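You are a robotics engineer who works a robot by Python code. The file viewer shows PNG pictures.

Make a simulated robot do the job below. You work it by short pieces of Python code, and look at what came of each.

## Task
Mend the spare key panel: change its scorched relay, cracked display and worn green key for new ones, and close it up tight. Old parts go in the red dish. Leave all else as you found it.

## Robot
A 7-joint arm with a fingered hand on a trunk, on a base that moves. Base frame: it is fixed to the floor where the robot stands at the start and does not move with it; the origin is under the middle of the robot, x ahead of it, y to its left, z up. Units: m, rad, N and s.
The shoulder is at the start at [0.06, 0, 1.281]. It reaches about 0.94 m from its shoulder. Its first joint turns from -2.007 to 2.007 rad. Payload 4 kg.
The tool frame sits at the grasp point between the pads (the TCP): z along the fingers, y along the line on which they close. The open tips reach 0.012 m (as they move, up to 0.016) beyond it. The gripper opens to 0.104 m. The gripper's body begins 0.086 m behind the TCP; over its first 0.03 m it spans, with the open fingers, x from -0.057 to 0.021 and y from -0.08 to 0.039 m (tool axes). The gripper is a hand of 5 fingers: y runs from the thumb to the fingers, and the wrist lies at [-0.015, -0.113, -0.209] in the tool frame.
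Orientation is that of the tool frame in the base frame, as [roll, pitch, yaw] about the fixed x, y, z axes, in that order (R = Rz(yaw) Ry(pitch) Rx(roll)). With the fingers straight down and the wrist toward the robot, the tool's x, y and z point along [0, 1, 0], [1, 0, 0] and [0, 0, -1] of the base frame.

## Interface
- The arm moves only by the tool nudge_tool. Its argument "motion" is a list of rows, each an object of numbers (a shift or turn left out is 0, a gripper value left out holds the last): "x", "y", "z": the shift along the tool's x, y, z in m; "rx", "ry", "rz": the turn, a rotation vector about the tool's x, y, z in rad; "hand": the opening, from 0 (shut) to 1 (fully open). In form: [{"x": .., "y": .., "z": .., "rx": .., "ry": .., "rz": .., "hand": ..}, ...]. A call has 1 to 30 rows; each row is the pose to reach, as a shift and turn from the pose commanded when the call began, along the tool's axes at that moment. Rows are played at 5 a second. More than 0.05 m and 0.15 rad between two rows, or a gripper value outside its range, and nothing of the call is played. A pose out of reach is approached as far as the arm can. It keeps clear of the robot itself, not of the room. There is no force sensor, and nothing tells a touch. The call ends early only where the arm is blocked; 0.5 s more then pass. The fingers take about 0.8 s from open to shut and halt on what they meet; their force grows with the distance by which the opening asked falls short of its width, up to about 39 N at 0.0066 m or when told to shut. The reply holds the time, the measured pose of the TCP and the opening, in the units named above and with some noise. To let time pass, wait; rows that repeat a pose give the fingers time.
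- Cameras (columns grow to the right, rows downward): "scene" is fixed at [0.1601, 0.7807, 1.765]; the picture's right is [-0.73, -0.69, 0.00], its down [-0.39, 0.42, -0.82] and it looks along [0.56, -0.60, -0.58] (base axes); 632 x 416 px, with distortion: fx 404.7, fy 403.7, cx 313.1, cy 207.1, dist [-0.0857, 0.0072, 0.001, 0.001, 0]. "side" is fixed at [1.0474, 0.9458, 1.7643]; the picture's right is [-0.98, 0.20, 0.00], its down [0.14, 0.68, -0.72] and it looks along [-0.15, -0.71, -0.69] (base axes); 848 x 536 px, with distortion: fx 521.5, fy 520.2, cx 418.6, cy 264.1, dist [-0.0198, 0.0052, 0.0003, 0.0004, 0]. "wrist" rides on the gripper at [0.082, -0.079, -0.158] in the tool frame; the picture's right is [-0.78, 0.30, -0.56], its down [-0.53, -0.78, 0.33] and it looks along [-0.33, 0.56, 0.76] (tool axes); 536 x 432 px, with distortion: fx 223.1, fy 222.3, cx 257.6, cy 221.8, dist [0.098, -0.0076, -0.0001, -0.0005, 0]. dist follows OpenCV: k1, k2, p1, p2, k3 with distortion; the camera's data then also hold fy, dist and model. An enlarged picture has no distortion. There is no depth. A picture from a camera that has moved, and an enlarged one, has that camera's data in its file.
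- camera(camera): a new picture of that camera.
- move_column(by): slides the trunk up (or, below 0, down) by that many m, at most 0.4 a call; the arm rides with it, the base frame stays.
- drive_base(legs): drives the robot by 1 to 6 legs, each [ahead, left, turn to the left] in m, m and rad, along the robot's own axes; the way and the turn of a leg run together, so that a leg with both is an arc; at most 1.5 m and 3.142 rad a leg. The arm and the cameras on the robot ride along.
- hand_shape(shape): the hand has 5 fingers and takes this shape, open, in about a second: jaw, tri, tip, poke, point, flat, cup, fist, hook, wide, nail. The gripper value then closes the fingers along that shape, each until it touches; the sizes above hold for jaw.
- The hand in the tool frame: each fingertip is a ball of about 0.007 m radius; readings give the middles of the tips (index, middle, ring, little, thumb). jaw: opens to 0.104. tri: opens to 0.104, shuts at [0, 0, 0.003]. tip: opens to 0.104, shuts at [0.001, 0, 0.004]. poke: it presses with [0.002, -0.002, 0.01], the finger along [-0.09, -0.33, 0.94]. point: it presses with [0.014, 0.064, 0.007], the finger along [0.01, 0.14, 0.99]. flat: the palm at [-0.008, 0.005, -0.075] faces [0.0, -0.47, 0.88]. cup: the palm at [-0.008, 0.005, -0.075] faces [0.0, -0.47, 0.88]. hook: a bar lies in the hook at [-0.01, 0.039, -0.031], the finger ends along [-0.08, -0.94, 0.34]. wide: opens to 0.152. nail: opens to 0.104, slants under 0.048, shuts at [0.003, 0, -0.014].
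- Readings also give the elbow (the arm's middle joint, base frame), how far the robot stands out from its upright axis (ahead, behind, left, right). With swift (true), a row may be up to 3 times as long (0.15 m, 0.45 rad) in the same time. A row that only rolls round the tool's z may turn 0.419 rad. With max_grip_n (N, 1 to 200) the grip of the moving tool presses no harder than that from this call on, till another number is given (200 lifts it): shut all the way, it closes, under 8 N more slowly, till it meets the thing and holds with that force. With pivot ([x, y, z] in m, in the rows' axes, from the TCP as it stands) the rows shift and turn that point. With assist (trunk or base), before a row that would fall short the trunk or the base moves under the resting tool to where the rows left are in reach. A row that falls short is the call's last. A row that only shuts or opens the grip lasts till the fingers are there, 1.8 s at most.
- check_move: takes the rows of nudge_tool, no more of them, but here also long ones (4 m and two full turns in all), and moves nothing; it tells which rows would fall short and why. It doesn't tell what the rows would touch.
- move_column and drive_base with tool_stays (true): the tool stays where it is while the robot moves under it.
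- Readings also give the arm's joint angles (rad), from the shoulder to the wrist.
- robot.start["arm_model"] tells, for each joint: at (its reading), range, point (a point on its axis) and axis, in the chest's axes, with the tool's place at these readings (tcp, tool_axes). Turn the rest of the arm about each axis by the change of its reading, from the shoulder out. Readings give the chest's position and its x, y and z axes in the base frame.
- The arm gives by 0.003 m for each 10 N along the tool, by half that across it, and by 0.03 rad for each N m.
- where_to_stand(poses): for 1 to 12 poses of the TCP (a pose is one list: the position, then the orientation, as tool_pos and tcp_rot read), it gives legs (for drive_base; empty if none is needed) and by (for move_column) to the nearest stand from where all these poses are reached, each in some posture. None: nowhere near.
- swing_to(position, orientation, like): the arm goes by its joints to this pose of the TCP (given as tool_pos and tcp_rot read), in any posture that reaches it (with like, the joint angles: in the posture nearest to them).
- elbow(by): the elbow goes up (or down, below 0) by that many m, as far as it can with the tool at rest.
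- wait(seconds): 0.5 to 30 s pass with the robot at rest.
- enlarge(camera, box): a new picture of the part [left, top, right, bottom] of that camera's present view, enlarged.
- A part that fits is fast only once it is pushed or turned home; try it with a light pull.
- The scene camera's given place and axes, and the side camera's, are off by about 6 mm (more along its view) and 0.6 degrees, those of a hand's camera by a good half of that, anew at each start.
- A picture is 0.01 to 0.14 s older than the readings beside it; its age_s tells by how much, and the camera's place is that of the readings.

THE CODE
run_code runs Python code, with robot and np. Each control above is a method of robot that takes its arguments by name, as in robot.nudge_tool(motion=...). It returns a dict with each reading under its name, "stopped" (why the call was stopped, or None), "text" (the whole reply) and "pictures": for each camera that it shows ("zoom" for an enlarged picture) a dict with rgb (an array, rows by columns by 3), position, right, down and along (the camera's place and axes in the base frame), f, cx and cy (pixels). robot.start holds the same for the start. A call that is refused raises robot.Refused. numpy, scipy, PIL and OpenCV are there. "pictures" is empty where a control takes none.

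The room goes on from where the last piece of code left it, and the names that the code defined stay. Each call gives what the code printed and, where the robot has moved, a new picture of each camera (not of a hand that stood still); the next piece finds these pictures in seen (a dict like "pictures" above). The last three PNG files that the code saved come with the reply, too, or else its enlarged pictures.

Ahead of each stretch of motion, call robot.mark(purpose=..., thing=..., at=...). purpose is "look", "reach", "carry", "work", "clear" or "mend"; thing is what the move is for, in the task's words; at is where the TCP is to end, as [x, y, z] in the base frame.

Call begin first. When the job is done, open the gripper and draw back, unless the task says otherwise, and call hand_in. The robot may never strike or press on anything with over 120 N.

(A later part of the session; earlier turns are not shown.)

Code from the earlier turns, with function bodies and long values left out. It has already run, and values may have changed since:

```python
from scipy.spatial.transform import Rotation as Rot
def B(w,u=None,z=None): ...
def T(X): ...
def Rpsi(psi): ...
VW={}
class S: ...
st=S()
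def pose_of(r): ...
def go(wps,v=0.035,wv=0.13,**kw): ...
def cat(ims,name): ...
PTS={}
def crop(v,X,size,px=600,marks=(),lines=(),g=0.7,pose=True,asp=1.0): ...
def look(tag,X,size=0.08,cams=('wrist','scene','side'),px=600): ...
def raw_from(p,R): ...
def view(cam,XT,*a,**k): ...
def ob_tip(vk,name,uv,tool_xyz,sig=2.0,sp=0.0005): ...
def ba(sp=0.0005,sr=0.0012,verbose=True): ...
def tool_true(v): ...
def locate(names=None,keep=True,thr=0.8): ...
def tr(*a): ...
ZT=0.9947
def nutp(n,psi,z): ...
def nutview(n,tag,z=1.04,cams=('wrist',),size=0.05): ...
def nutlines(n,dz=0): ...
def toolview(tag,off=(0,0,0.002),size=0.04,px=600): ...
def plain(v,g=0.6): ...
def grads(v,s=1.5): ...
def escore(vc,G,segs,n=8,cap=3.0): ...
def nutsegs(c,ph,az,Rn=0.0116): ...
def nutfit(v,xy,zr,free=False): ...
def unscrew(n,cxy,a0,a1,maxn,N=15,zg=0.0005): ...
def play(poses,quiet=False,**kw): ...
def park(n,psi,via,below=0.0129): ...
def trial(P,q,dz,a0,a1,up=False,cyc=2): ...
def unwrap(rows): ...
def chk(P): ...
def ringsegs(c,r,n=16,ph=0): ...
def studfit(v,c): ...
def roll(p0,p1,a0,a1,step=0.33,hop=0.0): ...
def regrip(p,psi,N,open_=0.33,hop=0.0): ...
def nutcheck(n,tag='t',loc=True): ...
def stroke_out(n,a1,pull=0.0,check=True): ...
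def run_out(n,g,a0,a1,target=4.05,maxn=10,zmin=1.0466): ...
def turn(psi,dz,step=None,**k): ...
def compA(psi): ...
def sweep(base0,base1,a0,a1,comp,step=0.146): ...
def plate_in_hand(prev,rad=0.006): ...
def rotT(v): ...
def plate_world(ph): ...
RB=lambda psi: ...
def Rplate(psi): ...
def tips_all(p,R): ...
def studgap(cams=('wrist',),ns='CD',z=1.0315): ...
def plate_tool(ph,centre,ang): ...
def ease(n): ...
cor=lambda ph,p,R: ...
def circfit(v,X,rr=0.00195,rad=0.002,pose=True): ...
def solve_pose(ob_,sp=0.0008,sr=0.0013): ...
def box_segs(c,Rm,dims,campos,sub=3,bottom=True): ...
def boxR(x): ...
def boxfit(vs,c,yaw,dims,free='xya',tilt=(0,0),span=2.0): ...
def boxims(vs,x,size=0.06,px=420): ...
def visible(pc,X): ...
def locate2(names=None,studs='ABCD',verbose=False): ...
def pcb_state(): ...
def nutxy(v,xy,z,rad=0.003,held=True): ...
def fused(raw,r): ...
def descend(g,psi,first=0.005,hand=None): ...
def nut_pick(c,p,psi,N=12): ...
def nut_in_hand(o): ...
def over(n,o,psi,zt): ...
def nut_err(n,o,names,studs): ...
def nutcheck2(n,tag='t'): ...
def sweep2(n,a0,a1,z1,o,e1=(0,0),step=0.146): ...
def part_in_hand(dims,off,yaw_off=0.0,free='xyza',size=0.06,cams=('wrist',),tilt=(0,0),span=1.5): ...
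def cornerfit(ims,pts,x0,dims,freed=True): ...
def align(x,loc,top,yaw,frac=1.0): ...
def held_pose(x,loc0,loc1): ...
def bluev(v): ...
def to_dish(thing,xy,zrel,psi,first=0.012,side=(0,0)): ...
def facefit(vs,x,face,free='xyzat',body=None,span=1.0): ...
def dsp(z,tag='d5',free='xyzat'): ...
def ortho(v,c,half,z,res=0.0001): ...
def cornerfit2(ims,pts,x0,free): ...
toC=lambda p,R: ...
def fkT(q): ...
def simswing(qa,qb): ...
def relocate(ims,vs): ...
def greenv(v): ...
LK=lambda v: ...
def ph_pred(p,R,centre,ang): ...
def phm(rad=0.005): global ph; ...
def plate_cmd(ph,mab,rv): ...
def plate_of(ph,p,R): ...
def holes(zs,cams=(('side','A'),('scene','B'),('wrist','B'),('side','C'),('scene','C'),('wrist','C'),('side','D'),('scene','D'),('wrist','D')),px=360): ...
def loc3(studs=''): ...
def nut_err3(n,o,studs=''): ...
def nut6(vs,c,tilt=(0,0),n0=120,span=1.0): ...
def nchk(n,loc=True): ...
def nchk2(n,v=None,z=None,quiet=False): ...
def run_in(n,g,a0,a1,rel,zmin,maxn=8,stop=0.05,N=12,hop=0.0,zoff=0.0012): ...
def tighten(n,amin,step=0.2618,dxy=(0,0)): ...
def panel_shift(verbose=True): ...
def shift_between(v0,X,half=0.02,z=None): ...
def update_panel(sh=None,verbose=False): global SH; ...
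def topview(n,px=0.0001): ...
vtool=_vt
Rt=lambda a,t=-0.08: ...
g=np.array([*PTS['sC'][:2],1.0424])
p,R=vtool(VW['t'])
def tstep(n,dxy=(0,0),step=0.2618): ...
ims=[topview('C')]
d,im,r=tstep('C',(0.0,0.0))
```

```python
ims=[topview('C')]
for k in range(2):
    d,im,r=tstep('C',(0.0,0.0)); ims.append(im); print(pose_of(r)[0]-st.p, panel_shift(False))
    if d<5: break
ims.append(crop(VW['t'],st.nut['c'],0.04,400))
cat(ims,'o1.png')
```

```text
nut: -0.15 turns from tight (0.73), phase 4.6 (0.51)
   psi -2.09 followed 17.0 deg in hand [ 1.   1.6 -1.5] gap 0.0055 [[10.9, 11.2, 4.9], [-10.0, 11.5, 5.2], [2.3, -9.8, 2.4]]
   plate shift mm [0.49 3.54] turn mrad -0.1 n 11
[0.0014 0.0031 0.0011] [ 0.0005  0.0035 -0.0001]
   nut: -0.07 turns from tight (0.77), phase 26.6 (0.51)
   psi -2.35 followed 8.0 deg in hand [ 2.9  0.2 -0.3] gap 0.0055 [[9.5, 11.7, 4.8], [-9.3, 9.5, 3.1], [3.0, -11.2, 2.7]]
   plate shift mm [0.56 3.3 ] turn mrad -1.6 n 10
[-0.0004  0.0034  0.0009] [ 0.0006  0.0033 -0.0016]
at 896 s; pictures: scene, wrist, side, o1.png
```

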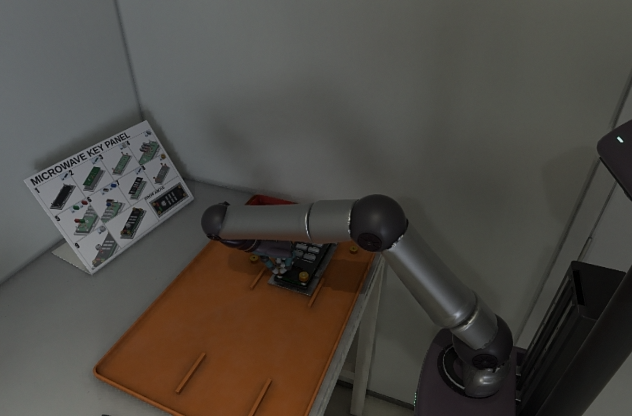

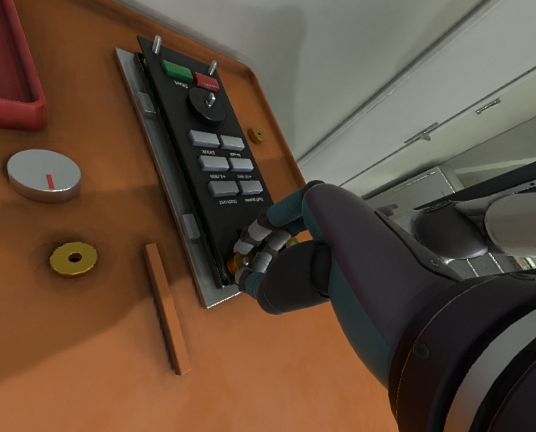

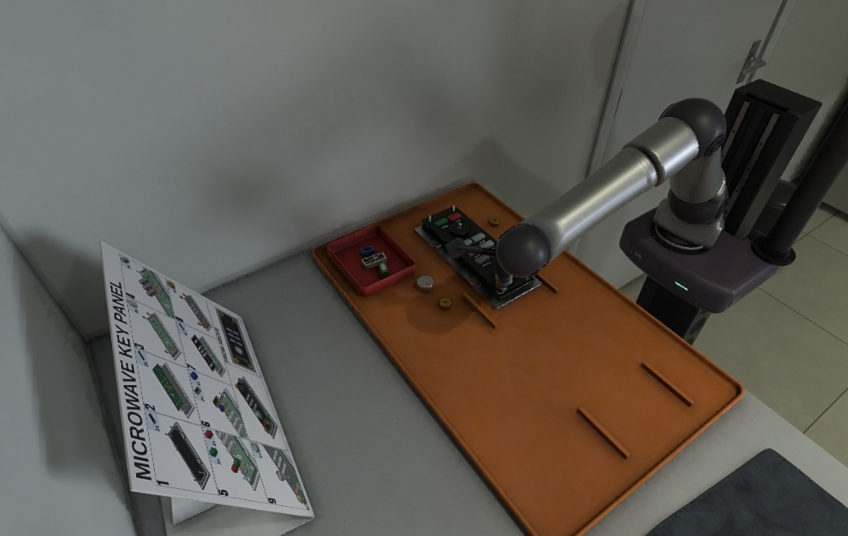

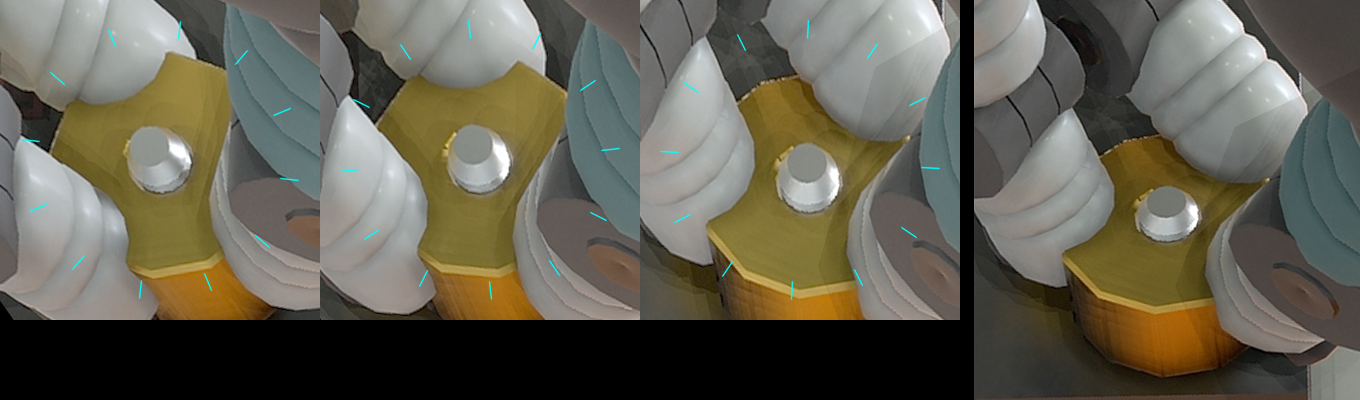

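```python
mv=update_panel()
g=np.array([*PTS['sC'][:2],1.0424])+[0.0003,-0.0005,0]
r=play([(st.p,st.R,0.33)]+[(g+[0,0,0.0008],Rt(a),None) for a in (-2.21,-2.07,-1.93,-1.79)]+[(g,Rt(-1.65),None)]); st.psi=-1.65
loc3('AB'); im=nchk2('C',z=1.0430); p,R=vtool(VW['t']); print('nut',st.nut['c'],'tool',p,'in hand',(R.T@B(st.nut['c']-p)*1000).round(1),(np.array(r['fingertips'])[[0,1,4]]*1000).round(1).tolist()); cat([im,topview('C')],'o1.png')
```

```text
plate shift mm [0.56 3.3 ] turn mrad -1.6 n 10
t=898.4 [ 0.8035 -0.0009  1.0421] psi -1.654 gap 0.0358 err mm [ 0.7  0.5 -0.3] mrad [ 3.  3. -4.] 
   located [ 0.8021 -0.0037  1.041 ] psi -1.6498 tilt [-0.0109 -0.0755] vs cmd [-0.7 -2.2 -1.4] vs reading [-1.4 -2.7 -1.1] ['Ldr', 'Lsta', 'sA', 'sB'] rms mm 0.30
   nut: -0.16 turns from tight (0.71), phase 19.4 (0.69)
nut [ 0.8009 -0.0021  1.0429] tool [ 0.8021 -0.0037  1.041 ] in hand [-1.3 -1.3 -2. ] [[8.9, 24.0, 3.4], [-9.3, 24.0, 3.5], [0.4, -24.9, 3.4]]
at 899 s; pictures: scene, wrist, side, o1.png
```

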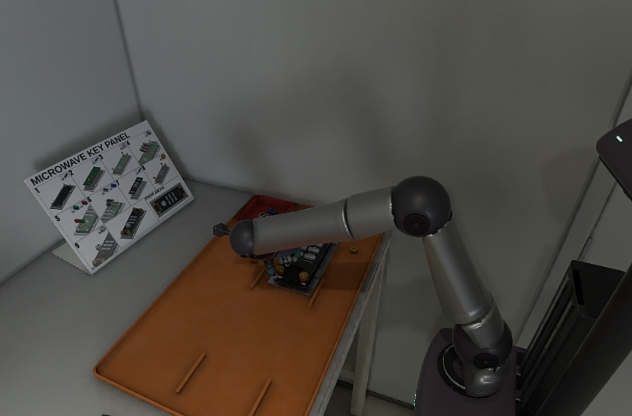

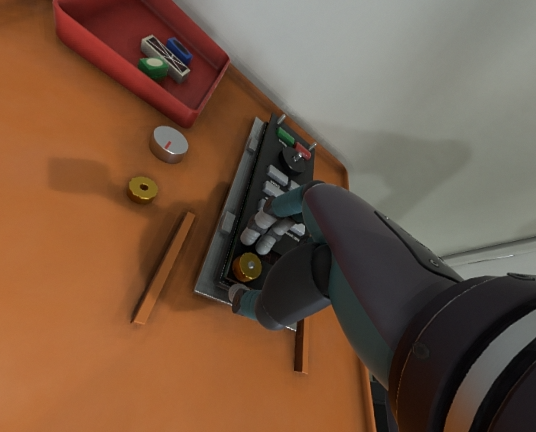

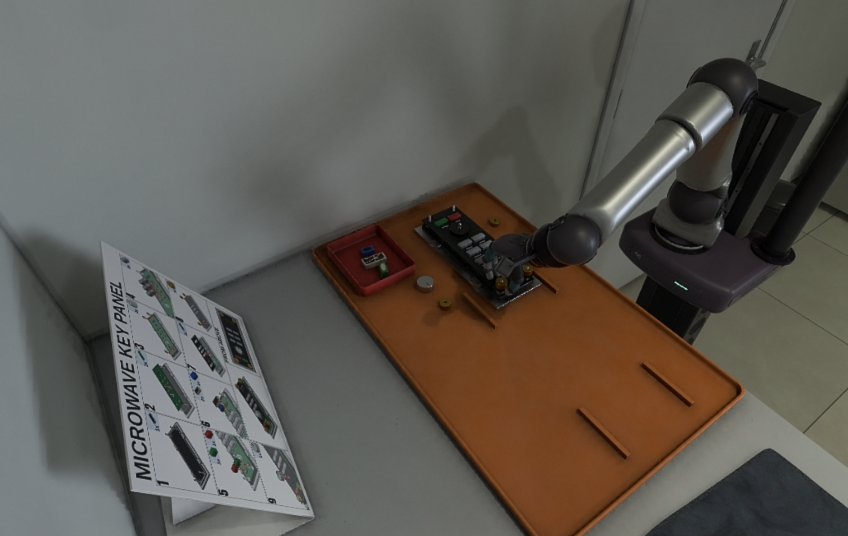

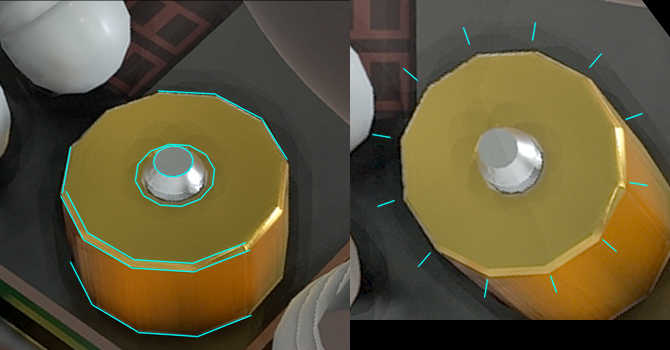

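```python
q=st.p+[-0.0012,0.0008,0.0003]
r=play([(q,st.R,None),(q,st.R,0.0)],max_grip_n=14); print((np.array(r['fingertips'])[[0,1,4]]*1000).round(1).tolist())
nchk2('C',z=1.043); ims=[topview('C')]
for k in range(3):
    d,im,r=tstep('C',(0.0003,0.0001)); ims.append(im)
    if r['finger_gap']<0.005: break
cat(ims,'o1.png'); panel_shift(False)
```

```text
t=900.2 [ 0.8017 -0.0002  1.0444] psi -1.656 gap 0.0062 err mm [0.1 0.4 1.7] mrad [ 3.  3. -6.] 
[[8.0, 10.0, 4.6], [-8.8, 11.0, 4.8], [-0.7, -13.2, 3.0]]
   nut: -0.26 turns from tight (0.66), phase 16.2 (0.56)
   nut: -0.26 turns from tight (0.60), phase 22.7 (0.58)
   psi -1.91 followed -6.5 deg in hand [ 1.   0.1 -0.3] gap 0.0046 [[10.2, 9.6, 4.6], [-10.0, 10.7, 4.3], [-5.9, -9.3, 2.1]]
   plate shift mm [0.38 3.08] turn mrad -1.4 n 8
at 902 s; pictures: scene, wrist, side, o1.png
```

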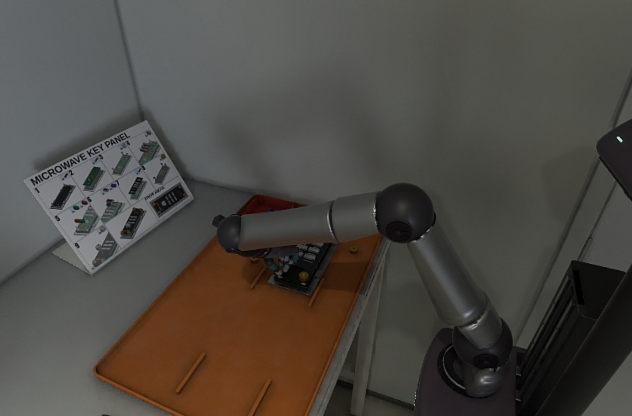

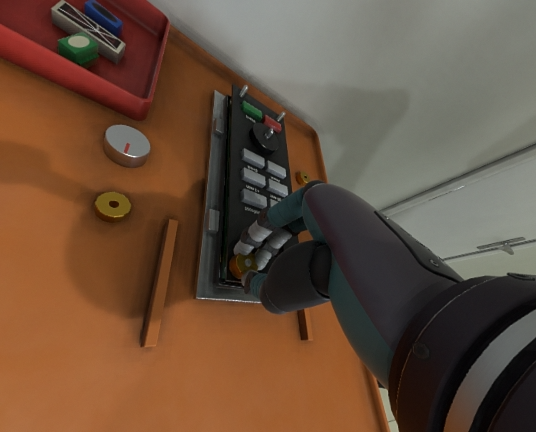

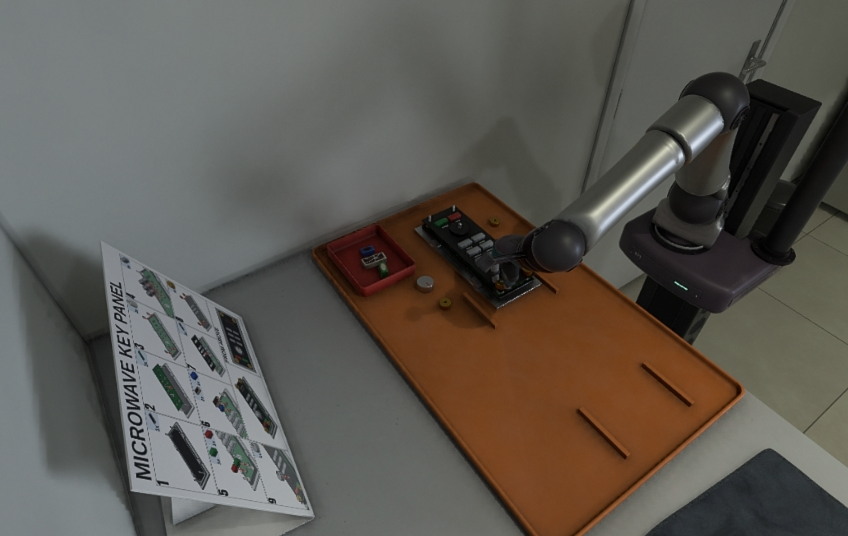

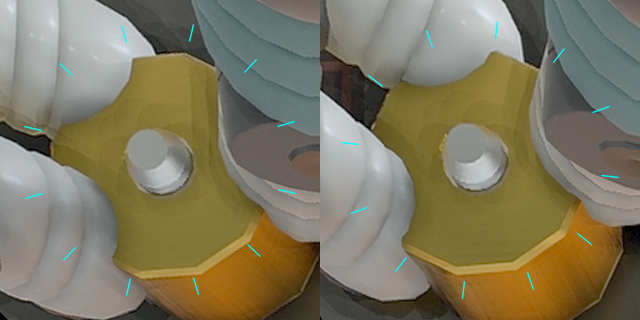

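```python
ims=[topview('C',0.00007)]
for k in range(2):
    d,im,r=tstep('C',(0.0,0.0),step=0.13); ims.append(topview('C',0.00007))
cat(ims,'o1.png'); panel_shift(False)
```

```text
nut: 0.66 turns from tight (0.75), phase 5.2 (0.46)
   psi -2.04 followed 17.5 deg in hand [ 4.  -3.7 -1.3] gap 0.002 [[7.9, 7.8, 3.7], [-9.5, 6.2, 3.0], [-8.4, 0.7, -1.7]]
   nut: 1.09 turns from tight (0.74), phase 23.9 (0.49)
   psi -2.17 followed 11.2 deg in hand [ 3.6 -4.5 -3. ] gap 0.0006 [[8.3, 8.2, 3.3], [-9.0, 6.5, 4.4], [-7.7, 4.1, -3.4]]
   plate shift mm [0.54 3.05] turn mrad -4.1 n 9
at 904 s; pictures: scene, wrist, side, o1.png
```

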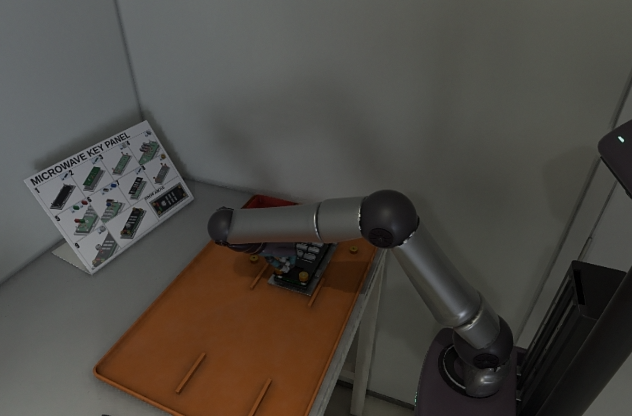

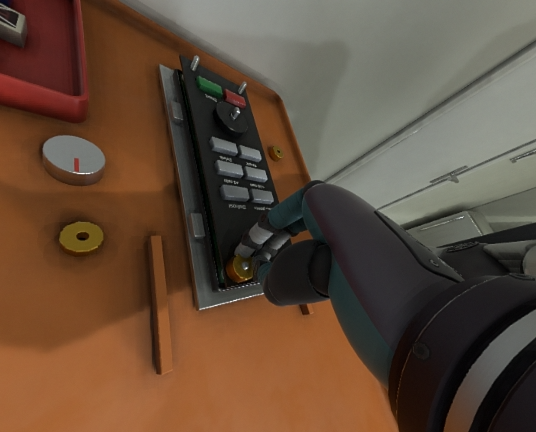

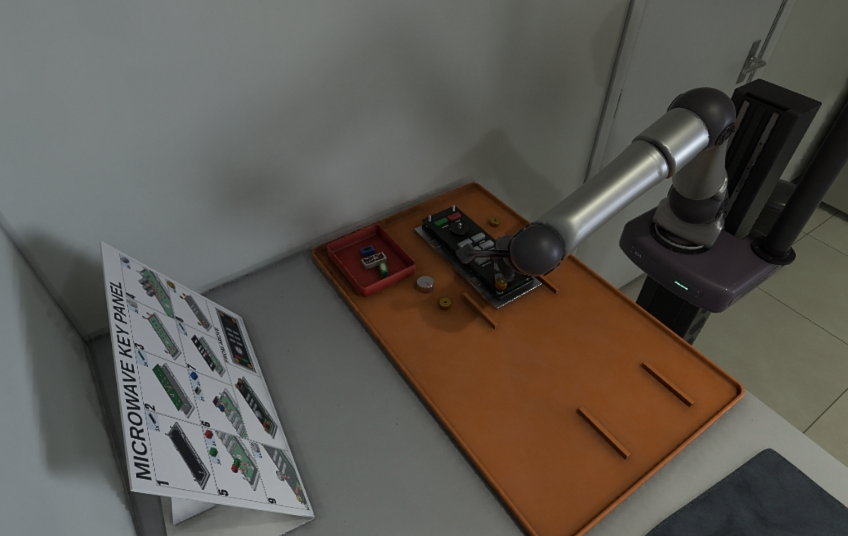

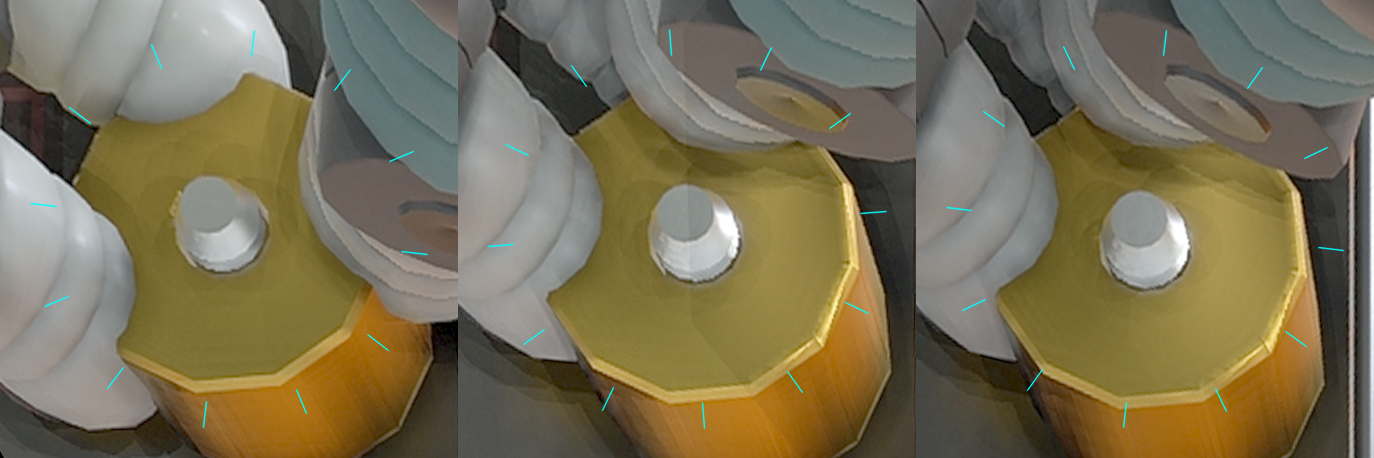

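```python
mv=update_panel()
robot.mark(purpose='mend',thing='nut of the key panel',at=B(*PTS['sC'][:2],1.045).tolist())
g=np.array([*PTS['sC'][:2],1.0450])
A=np.linspace(st.psi,-1.2,9)[1:]
r=play([(st.p,st.R,0.33)]+[(g+[0,0,0.0004],Rt(a,-0.08*max(0,1-(i+1)/4)),None) for i,a in enumerate(A[:-1])]+[(g,Rpsi(A[-1]),None)]); st.psi=-1.2
loc3('AB'); im=nchk2('C',z=1.0430); p,R=vtool(VW['t']); print('nut',st.nut['c'],'tool',p,'in hand',(R.T@B(st.nut['c']-p)*1000).round(1),(np.array(r['fingertips'])[[0,1,4]]*1000).round(1).tolist())
vD=view('wrist',PTS['sD']-[0,0,0.004],0.04,500)
cat([crop(VW['t'],st.nut['c']-[0,0,0.003],0.04,500),topview('C',0.00007),crop(vD,PTS['sD']-[0,0,0.004],0.04,500)],'o1.png')
```

```text
plate shift mm [0.54 3.05] turn mrad -4.1 n 9
t=907.2 [ 0.8041 -0.001   1.0445] psi -1.200 gap 0.0344 err mm [ 1.3  0.3 -0.5] mrad [-3.  3.  0.] 
   located [ 0.8036 -0.0029  1.043 ] psi -1.2002 tilt [-0.0027 -0.003 ] vs cmd [ 0.8 -1.6 -2. ] vs reading [-0.5 -2.  -1.5] ['sA', 'sB'] rms mm 0.03
   nut: -0.03 turns from tight (0.63), phase 20.0 (0.61)
nut [ 0.8026 -0.0017  1.0431] tool [ 0.8036 -0.0029  1.043 ] in hand [-0.4 -1.5 -0.1] [[8.9, 23.6, 3.7], [-9.3, 24.5, 4.4], [0.2, -25.4, 2.9]]
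at 907 s; pictures: scene, wrist, side, o1.png
```

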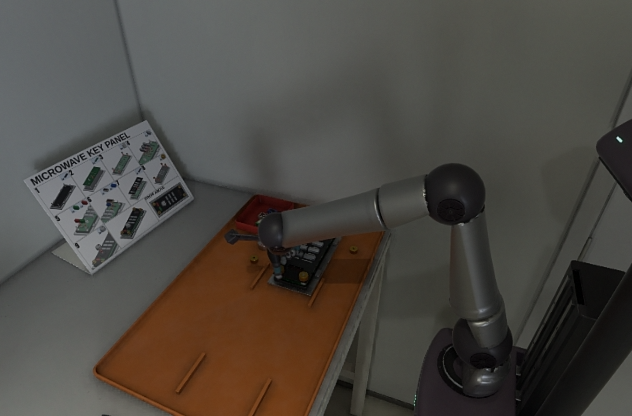

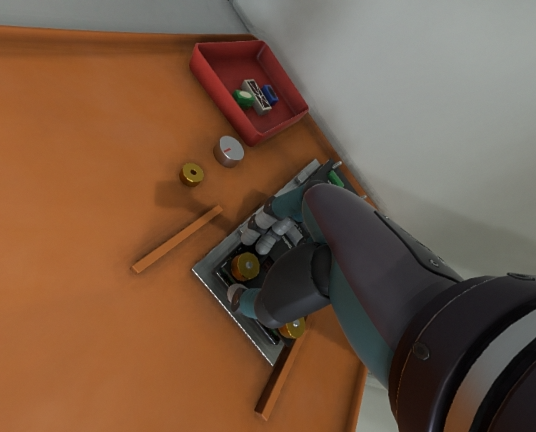

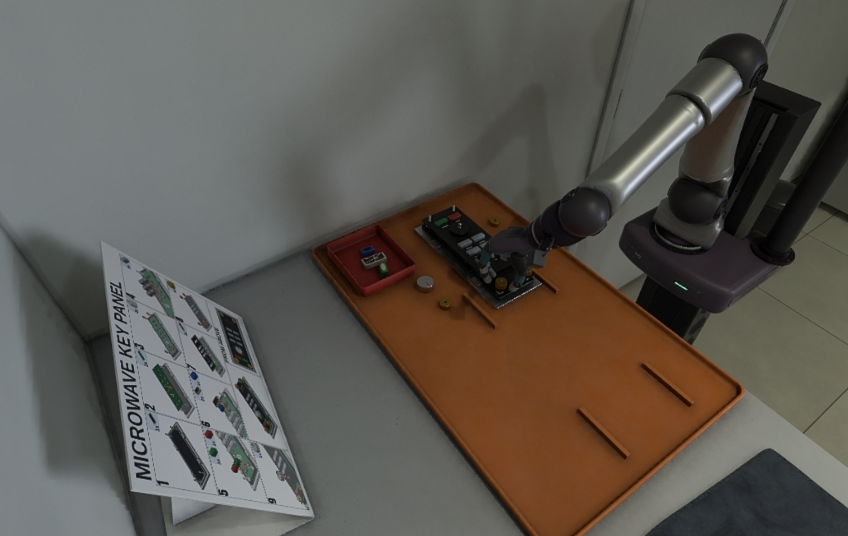

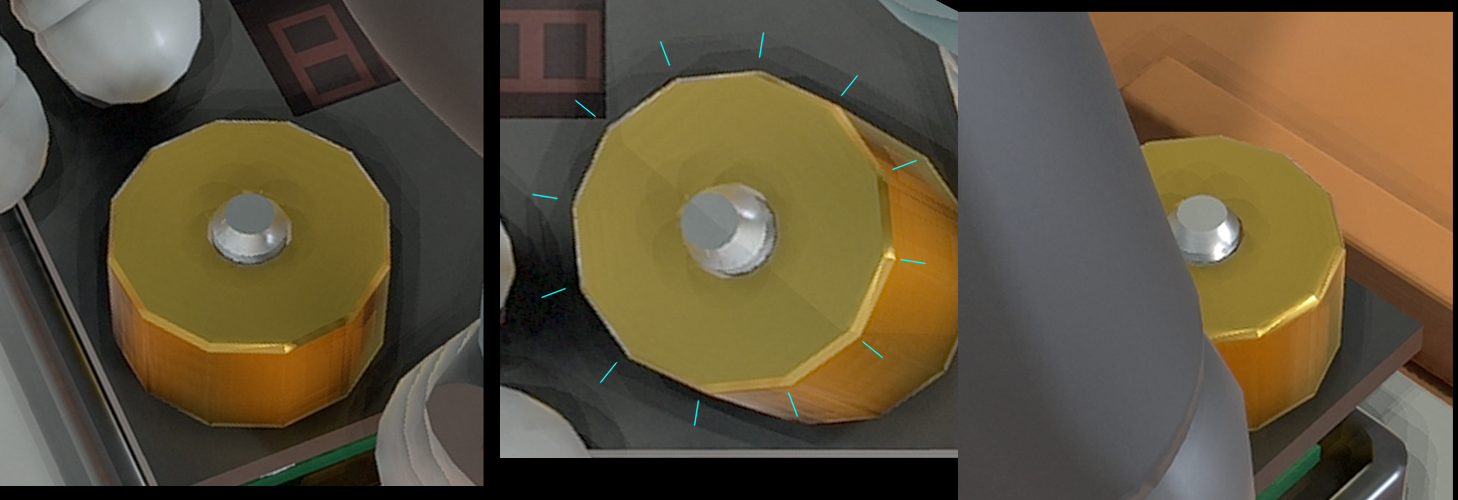

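```python
robot.mark(purpose='work',thing='nut of the key panel',at=B(*st.p).tolist())
ODES=np.array([-0.0006,-0.0004,0])
def inhand():
    p,R=vtool(VW['t']); return R.T@B(st.nut['c']-p)
def recentre(gain=1.0):
    d=T(st.R@(inhand()-ODES))*gain; d[2]=0; return d
q=st.p+recentre()+[0,0,0.0010]
r=play([(q,st.R,None),(q,st.R,0.0)],max_grip_n=10); print((np.array(r['fingertips'])[[0,1,4]]*1000).round(1).tolist())
nchk2('C',z=1.043); ims=[topview('C')]; print(inhand()*1000)
for k in range(2):
    d,im,r=tstep('C',(np.array([0.0007,0,0])+recentre(0.6))[:2]); ims.append(im)
    if r['finger_gap']<0.008 or d<5: break
cat(ims,'o1.png'); panel_shift(False)
```

```text
t=909.2 [ 0.8032 -0.0003  1.046 ] psi -1.200 gap 0.0152 err mm [ 0.6 -0.1  0. ] mrad [-2.  1.  0.] 
[[8.8, 14.6, 3.8], [-9.4, 13.8, 3.9], [0.3, -15.9, 3.7]]
   nut: -0.35 turns from tight (0.59), phase 21.1 (0.57)
[-1.1348 -0.4447  1.8838]
   nut: -0.23 turns from tight (0.57), phase 18.5 (0.56)
   psi -1.46 followed 2.6 deg in hand [-1.2 -0.6  0.9] gap 0.0147 [[8.5, 12.6, 3.8], [-8.9, 14.5, 3.9], [-3.3, -16.3, 3.1]]
   plate shift mm [0.57 3.04] turn mrad -4.0 n 9
at 910 s; pictures: scene, wrist, side, o1.png
```

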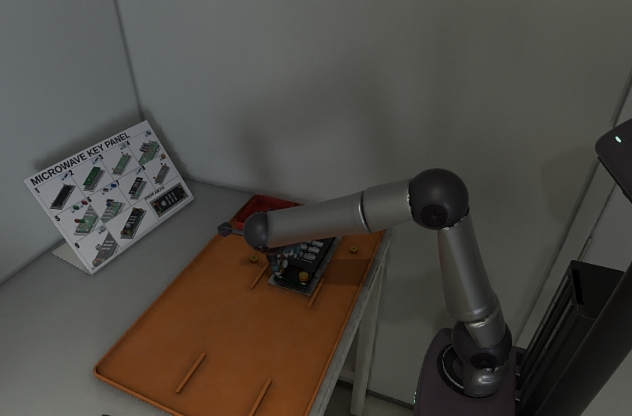

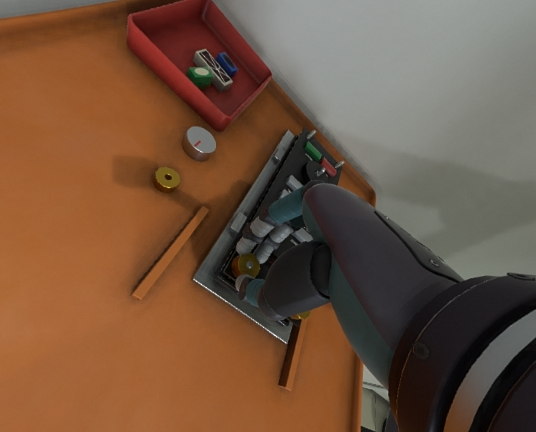

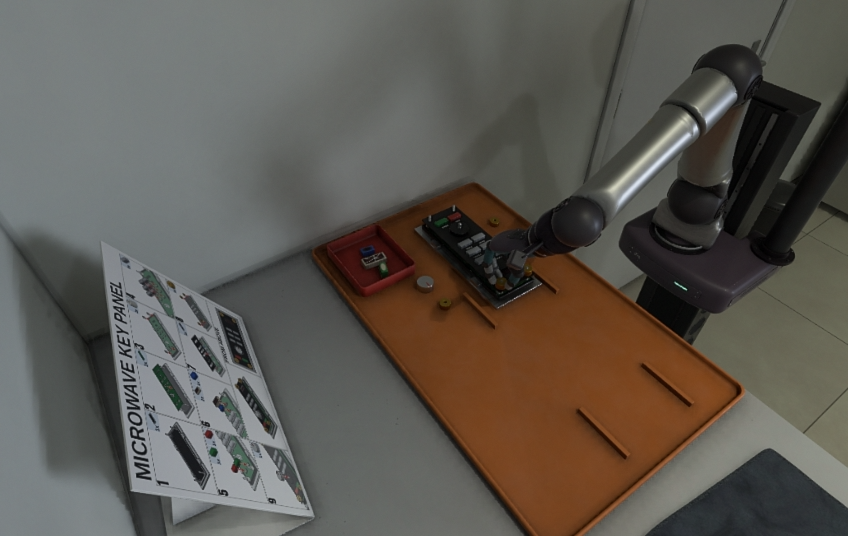

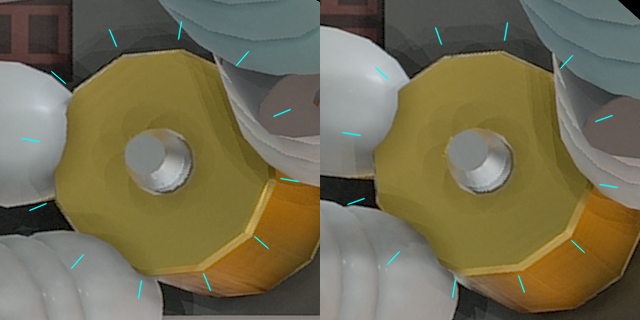

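```python
ims=[topview('C',0.00007)]
d3=np.array([0.0007,0,0])+recentre(0.6); Rz=lambda t:Rot.from_rotvec([0,0,t]).as_matrix()
r=play([(st.p+d3/2,Rz(-0.1)@st.R,0.0),(st.p+d3,Rz(-0.2)@st.R,0.0)],max_grip_n=18); st.psi-=0.2
nchk2('C',z=1.043); print(inhand()*1000,(np.array(r['fingertips'])[[0,1,4]]*1000).round(1).tolist()); ims.append(topview('C',0.00007))
cat(ims,'o1.png'); panel_shift(False)
```

```text
t=911.1 [0.8042 0.0001 1.046 ] psi -1.661 gap 0.013 err mm [0.9 0.3 0. ] mrad [-6. -0.  1.] 
   nut: -0.25 turns from tight (0.62), phase 19.8 (0.55)
[-0.8386 -0.4067  1.4455] [[8.5, 12.6, 3.8], [-7.1, 14.9, 4.5], [-3.6, -15.7, 3.5]]
   plate shift mm [0.56 3.04] turn mrad -4.1 n 9
at 911 s; pictures: scene, wrist, side, o1.png
```

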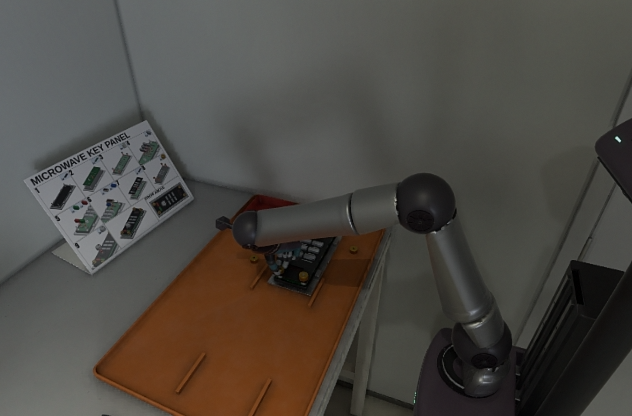

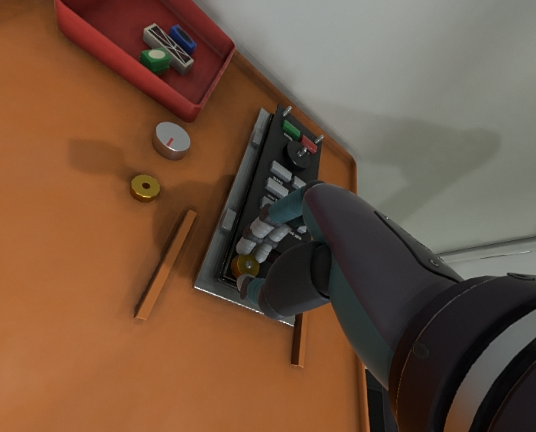

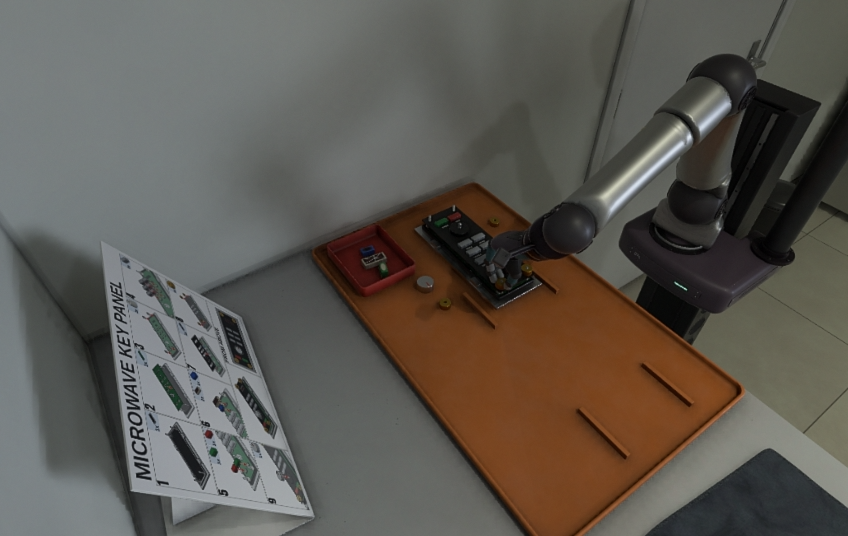

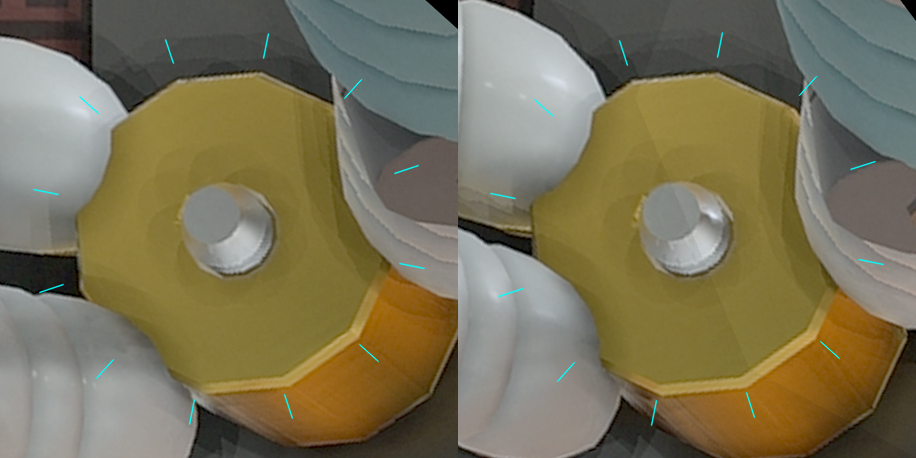

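```python
mv=update_panel()
print((np.array(r['fingertips'])*1000).round(1).tolist())
aA=0.15; gA=np.array([0.905,-0.045,1.0245])
robot.mark(purpose='clear',thing='nut of the key panel',at=B(*(st.p+[0,0,0.018])).tolist())
r=play([(st.p,st.R,0.35),(st.p+[0,0,0.008],st.R,None),(st.p+[0.002,0,0.02],Rpsi(st.psi+0.1),None)],quiet=True); st.psi+=0.1
robot.mark(purpose='reach',thing='nut of the key panel',at=B(0.905,-0.045,ZT+0.0128).tolist())
r=go([(np.array([0.88,-0.035,1.062]),-0.4,0.35),(gA+[0,0,0.018],aA,None),(gA,aA,None,0.012)],wv=0.145); st.psi=aA
v=view('wrist',np.array([0.905,-0.045,ZT+0.012]),0.05,600); p,R=vtool(v); c,s,im=nutxy(v,[0.905,-0.045],ZT+0.012,rad=0.007)
print(c,p,s,r['joint angles']); im.save('o1.png')
```

```text
plate shift mm [0.56 3.04] turn mrad -4.1 n 9
[[8.5, 12.6, 3.8], [-7.1, 14.9, 4.5], [-25.7, -4.9, -65.6], [-37.0, -5.6, -71.3], [-3.6, -15.7, 3.5]]
t=917.2 [ 0.9052 -0.0462  1.0251] psi 0.147 gap 0.0371 err mm [ 0.2 -1.2  0.6] mrad [ 3. -0. -3.] 
[ 0.9037 -0.0448  1.0067] [ 0.9051 -0.0459  1.0239] 0.9450565603231058 [0.733, 0.641, 0.648, 1.445, -0.19, 0.56, -0.319]
at 917 s; pictures: scene, wrist, side, o1.png
```

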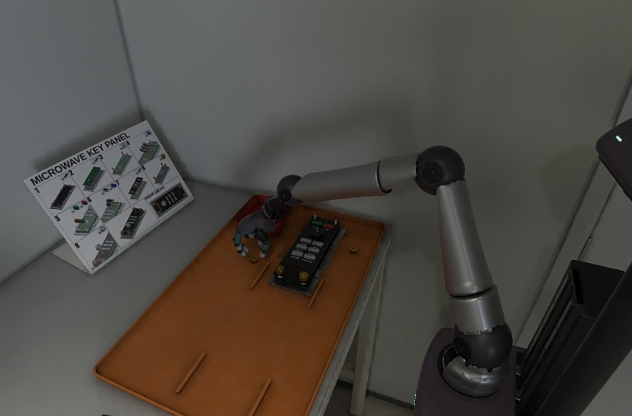

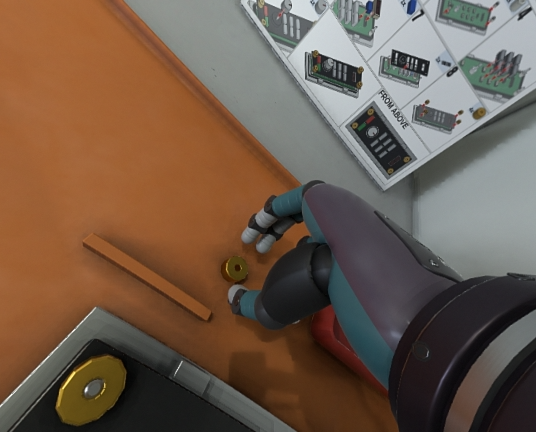

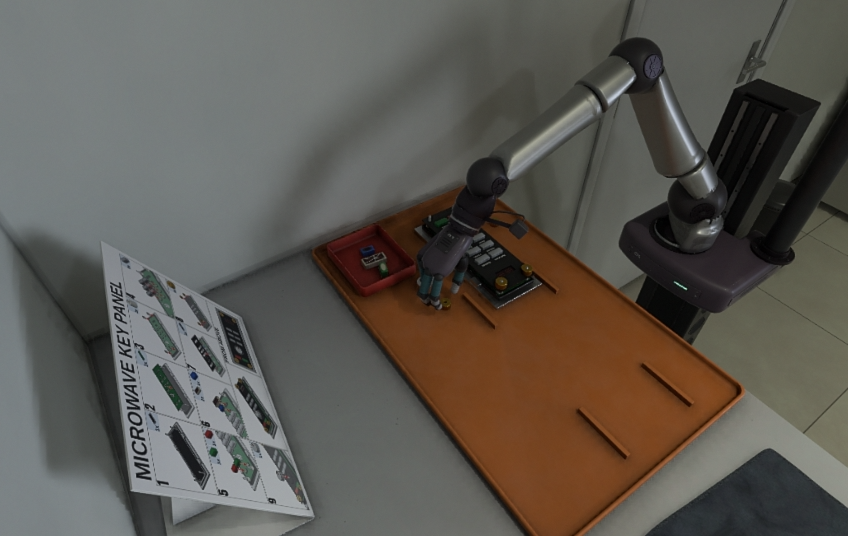

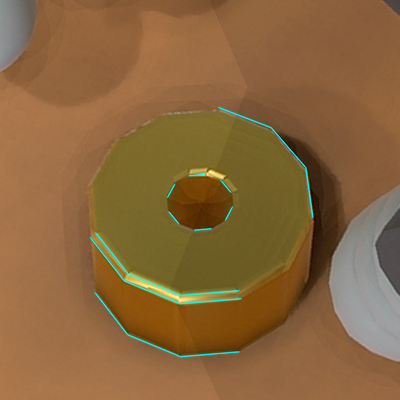

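```python
def nut_pick2(c,p,psi,N=12,dz=0.0138):
    g=st.p+(c-p); g[2]=ZT+dz; descend(g,psi); r=play([(st.p,st.R,0.0)],max_grip_n=N)
    v=toolview('t',size=0.045); p,R=vtool(v); c,s,im=nutxy(v,p,ZT+0.012,rad=0.003); o=R.T@B(c-p)
    print('   nut in hand mm',(o*1000).round(1),'score %.2f'%s,'tool z %.4f'%p[2],(np.array(r['fingertips'])[[0,1,4]]*1000).round(1).tolist()); return o,im
oA,im=nut_pick2(c-T(Rpsi(aA)@np.array([-0.0002,-0.0006,0])),p,aA,12); im.save('o1.png')
```

```text
t=919.7 [ 0.9041 -0.0428  1.0085] psi 0.147 gap 0.0163 err mm [-0.1  0.8  0. ] mrad [ 5.  2. -3.] 
   nut in hand mm [-1.  -1.2  0.9] score 0.88 tool z 1.0076 [[8.2, 12.5, 3.4], [-8.6, 13.2, 4.0], [0.0, -16.7, 3.4]]
at 920 s; pictures: scene, wrist, side, o1.png
```

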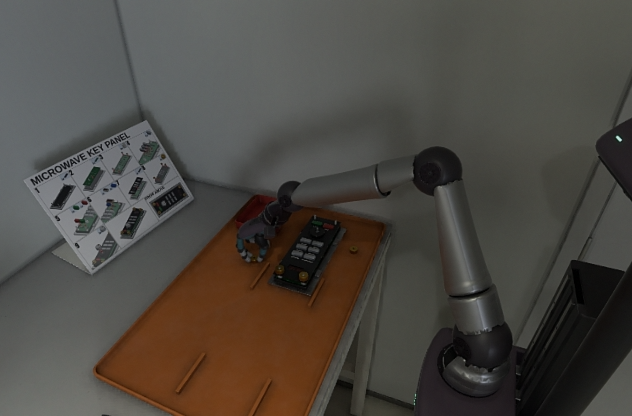

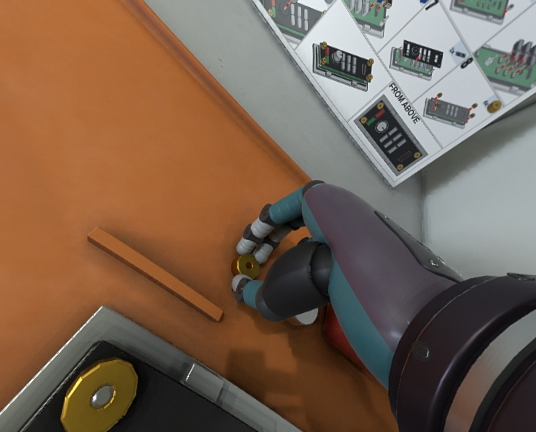

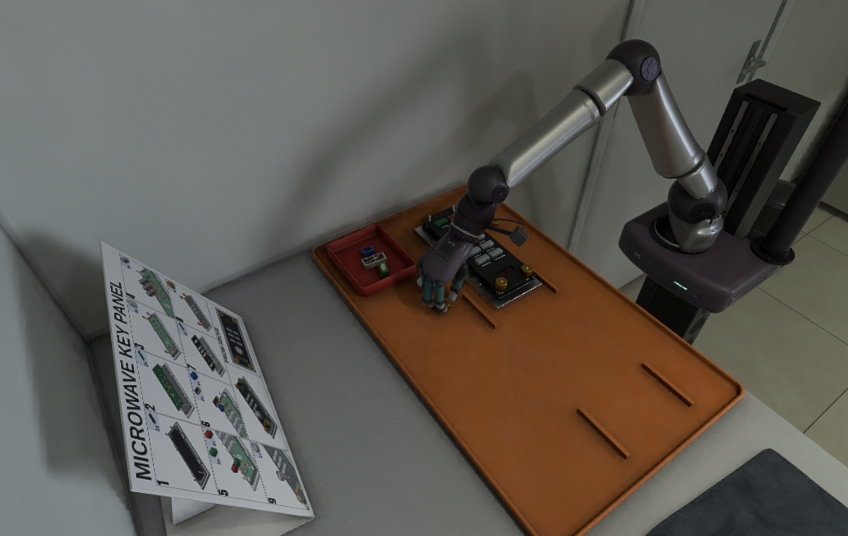

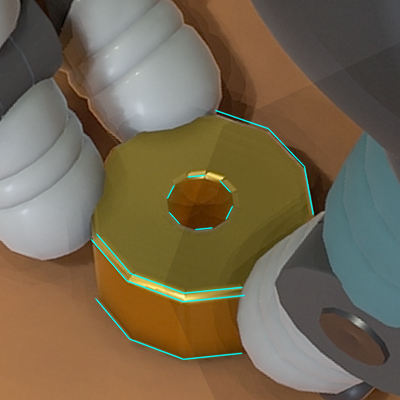

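```python
g=over('A',oA,aA,1.0605)+compA(aA)
robot.mark(purpose='carry',thing='nut of the key panel',at=B(*over('A',oA,aA,1.0473)).tolist())
r=go([(st.p+[0,0,0.006],aA,None,0.004),(np.array([st.p[0]-0.005,st.p[1]-0.012,1.055]),aA,None,0.022),(g+[0.012,0.022,0.008],aA,None,0.035),(g,aA,None,0.012)])
oA,e,im=nut_err3('A',oA,'B')
x,ims=nut6([VW['t']],PTS['sA']+e); print(r['joint angles'])
cat([im]+ims,'o1.png')
```

```text
t=922.8 [ 0.804  -0.2467  1.0601] psi 0.149 gap 0.0156 err mm [ 0.2 -0.4 -1.3] mrad [ 5.  0. -1.] 
   located [ 0.8043 -0.2471  1.0595] psi 0.1468 tilt [-0.0014  0.0055] vs cmd [ 0.4 -0.8 -1.9] vs reading [ 0.3 -0.4 -0.6] ['L1', 'Ldr', 'Lsn', 'Lsta', 'Lsto'] rms mm 0.02
   nut in hand mm [-1.  -1.3  0.9] score 0.91 at [ 0.8032 -0.2483  1.0586]
   nut vs stud mm [ 0.3 -4.9 13.4]
   nut top [ 0.8033 -0.2484  1.0583] tilt [0.012 0.006] score 1.73
[1.255, 0.693, 0.831, 1.337, -0.044, 0.819, -0.798]
at 923 s; pictures: scene, wrist, side, o1.png
```

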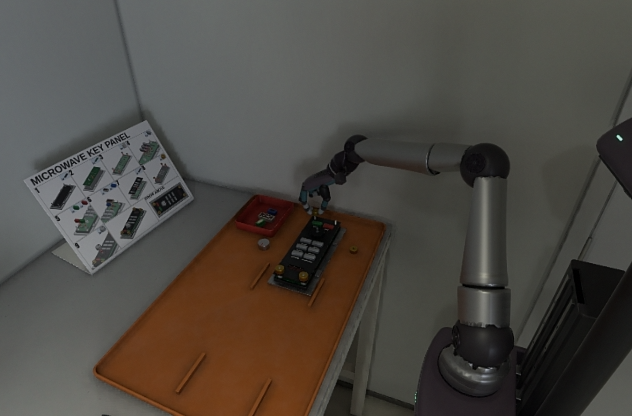

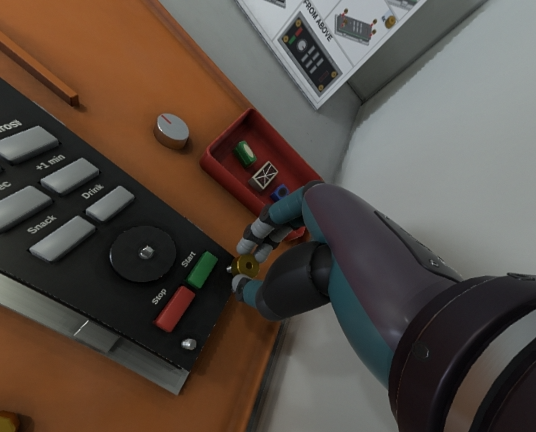

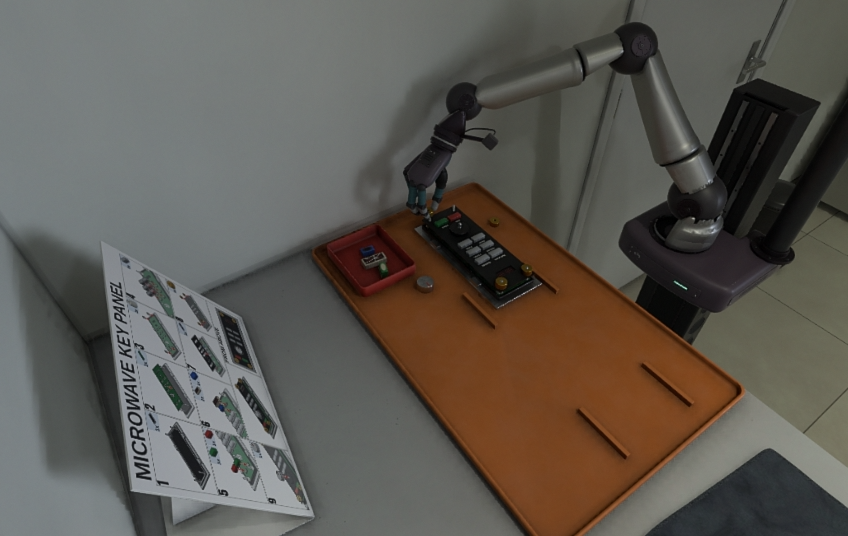

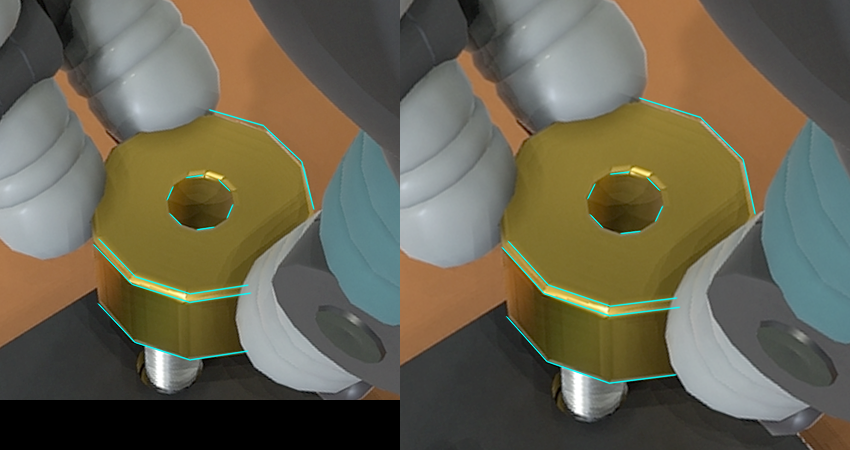

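```python
r=play([(st.p+[-e[0],-e[1]*0.6,0.0005],st.R,None),(st.p+[-e[0],-e[1],0.0],st.R,None)])
oA,e,im=nut_err3('A',oA,'B'); im.save('o1.png')
```

```text
t=923.6 [ 0.8034 -0.2422  1.0613] psi 0.146 gap 0.0156 err mm [-0.1 -0.9 -0.1] mrad [ 6.  1. -4.] 
   located [ 0.8038 -0.2425  1.0601] psi 0.1462 tilt [-0.0011  0.0053] vs cmd [ 0.3 -1.1 -1.3] vs reading [ 0.4 -0.2 -1.2] ['Ldef', 'L1', 'Ldr', 'Lsn', 'Lsta', 'Lsto'] rms mm 0.02
   nut in hand mm [-1.1 -1.2  0.9] score 0.91 at [ 0.8027 -0.2437  1.0592]
   nut vs stud mm [-0.1 -0.3 14. ]
at 924 s; pictures: scene, wrist, side, o1.png
```

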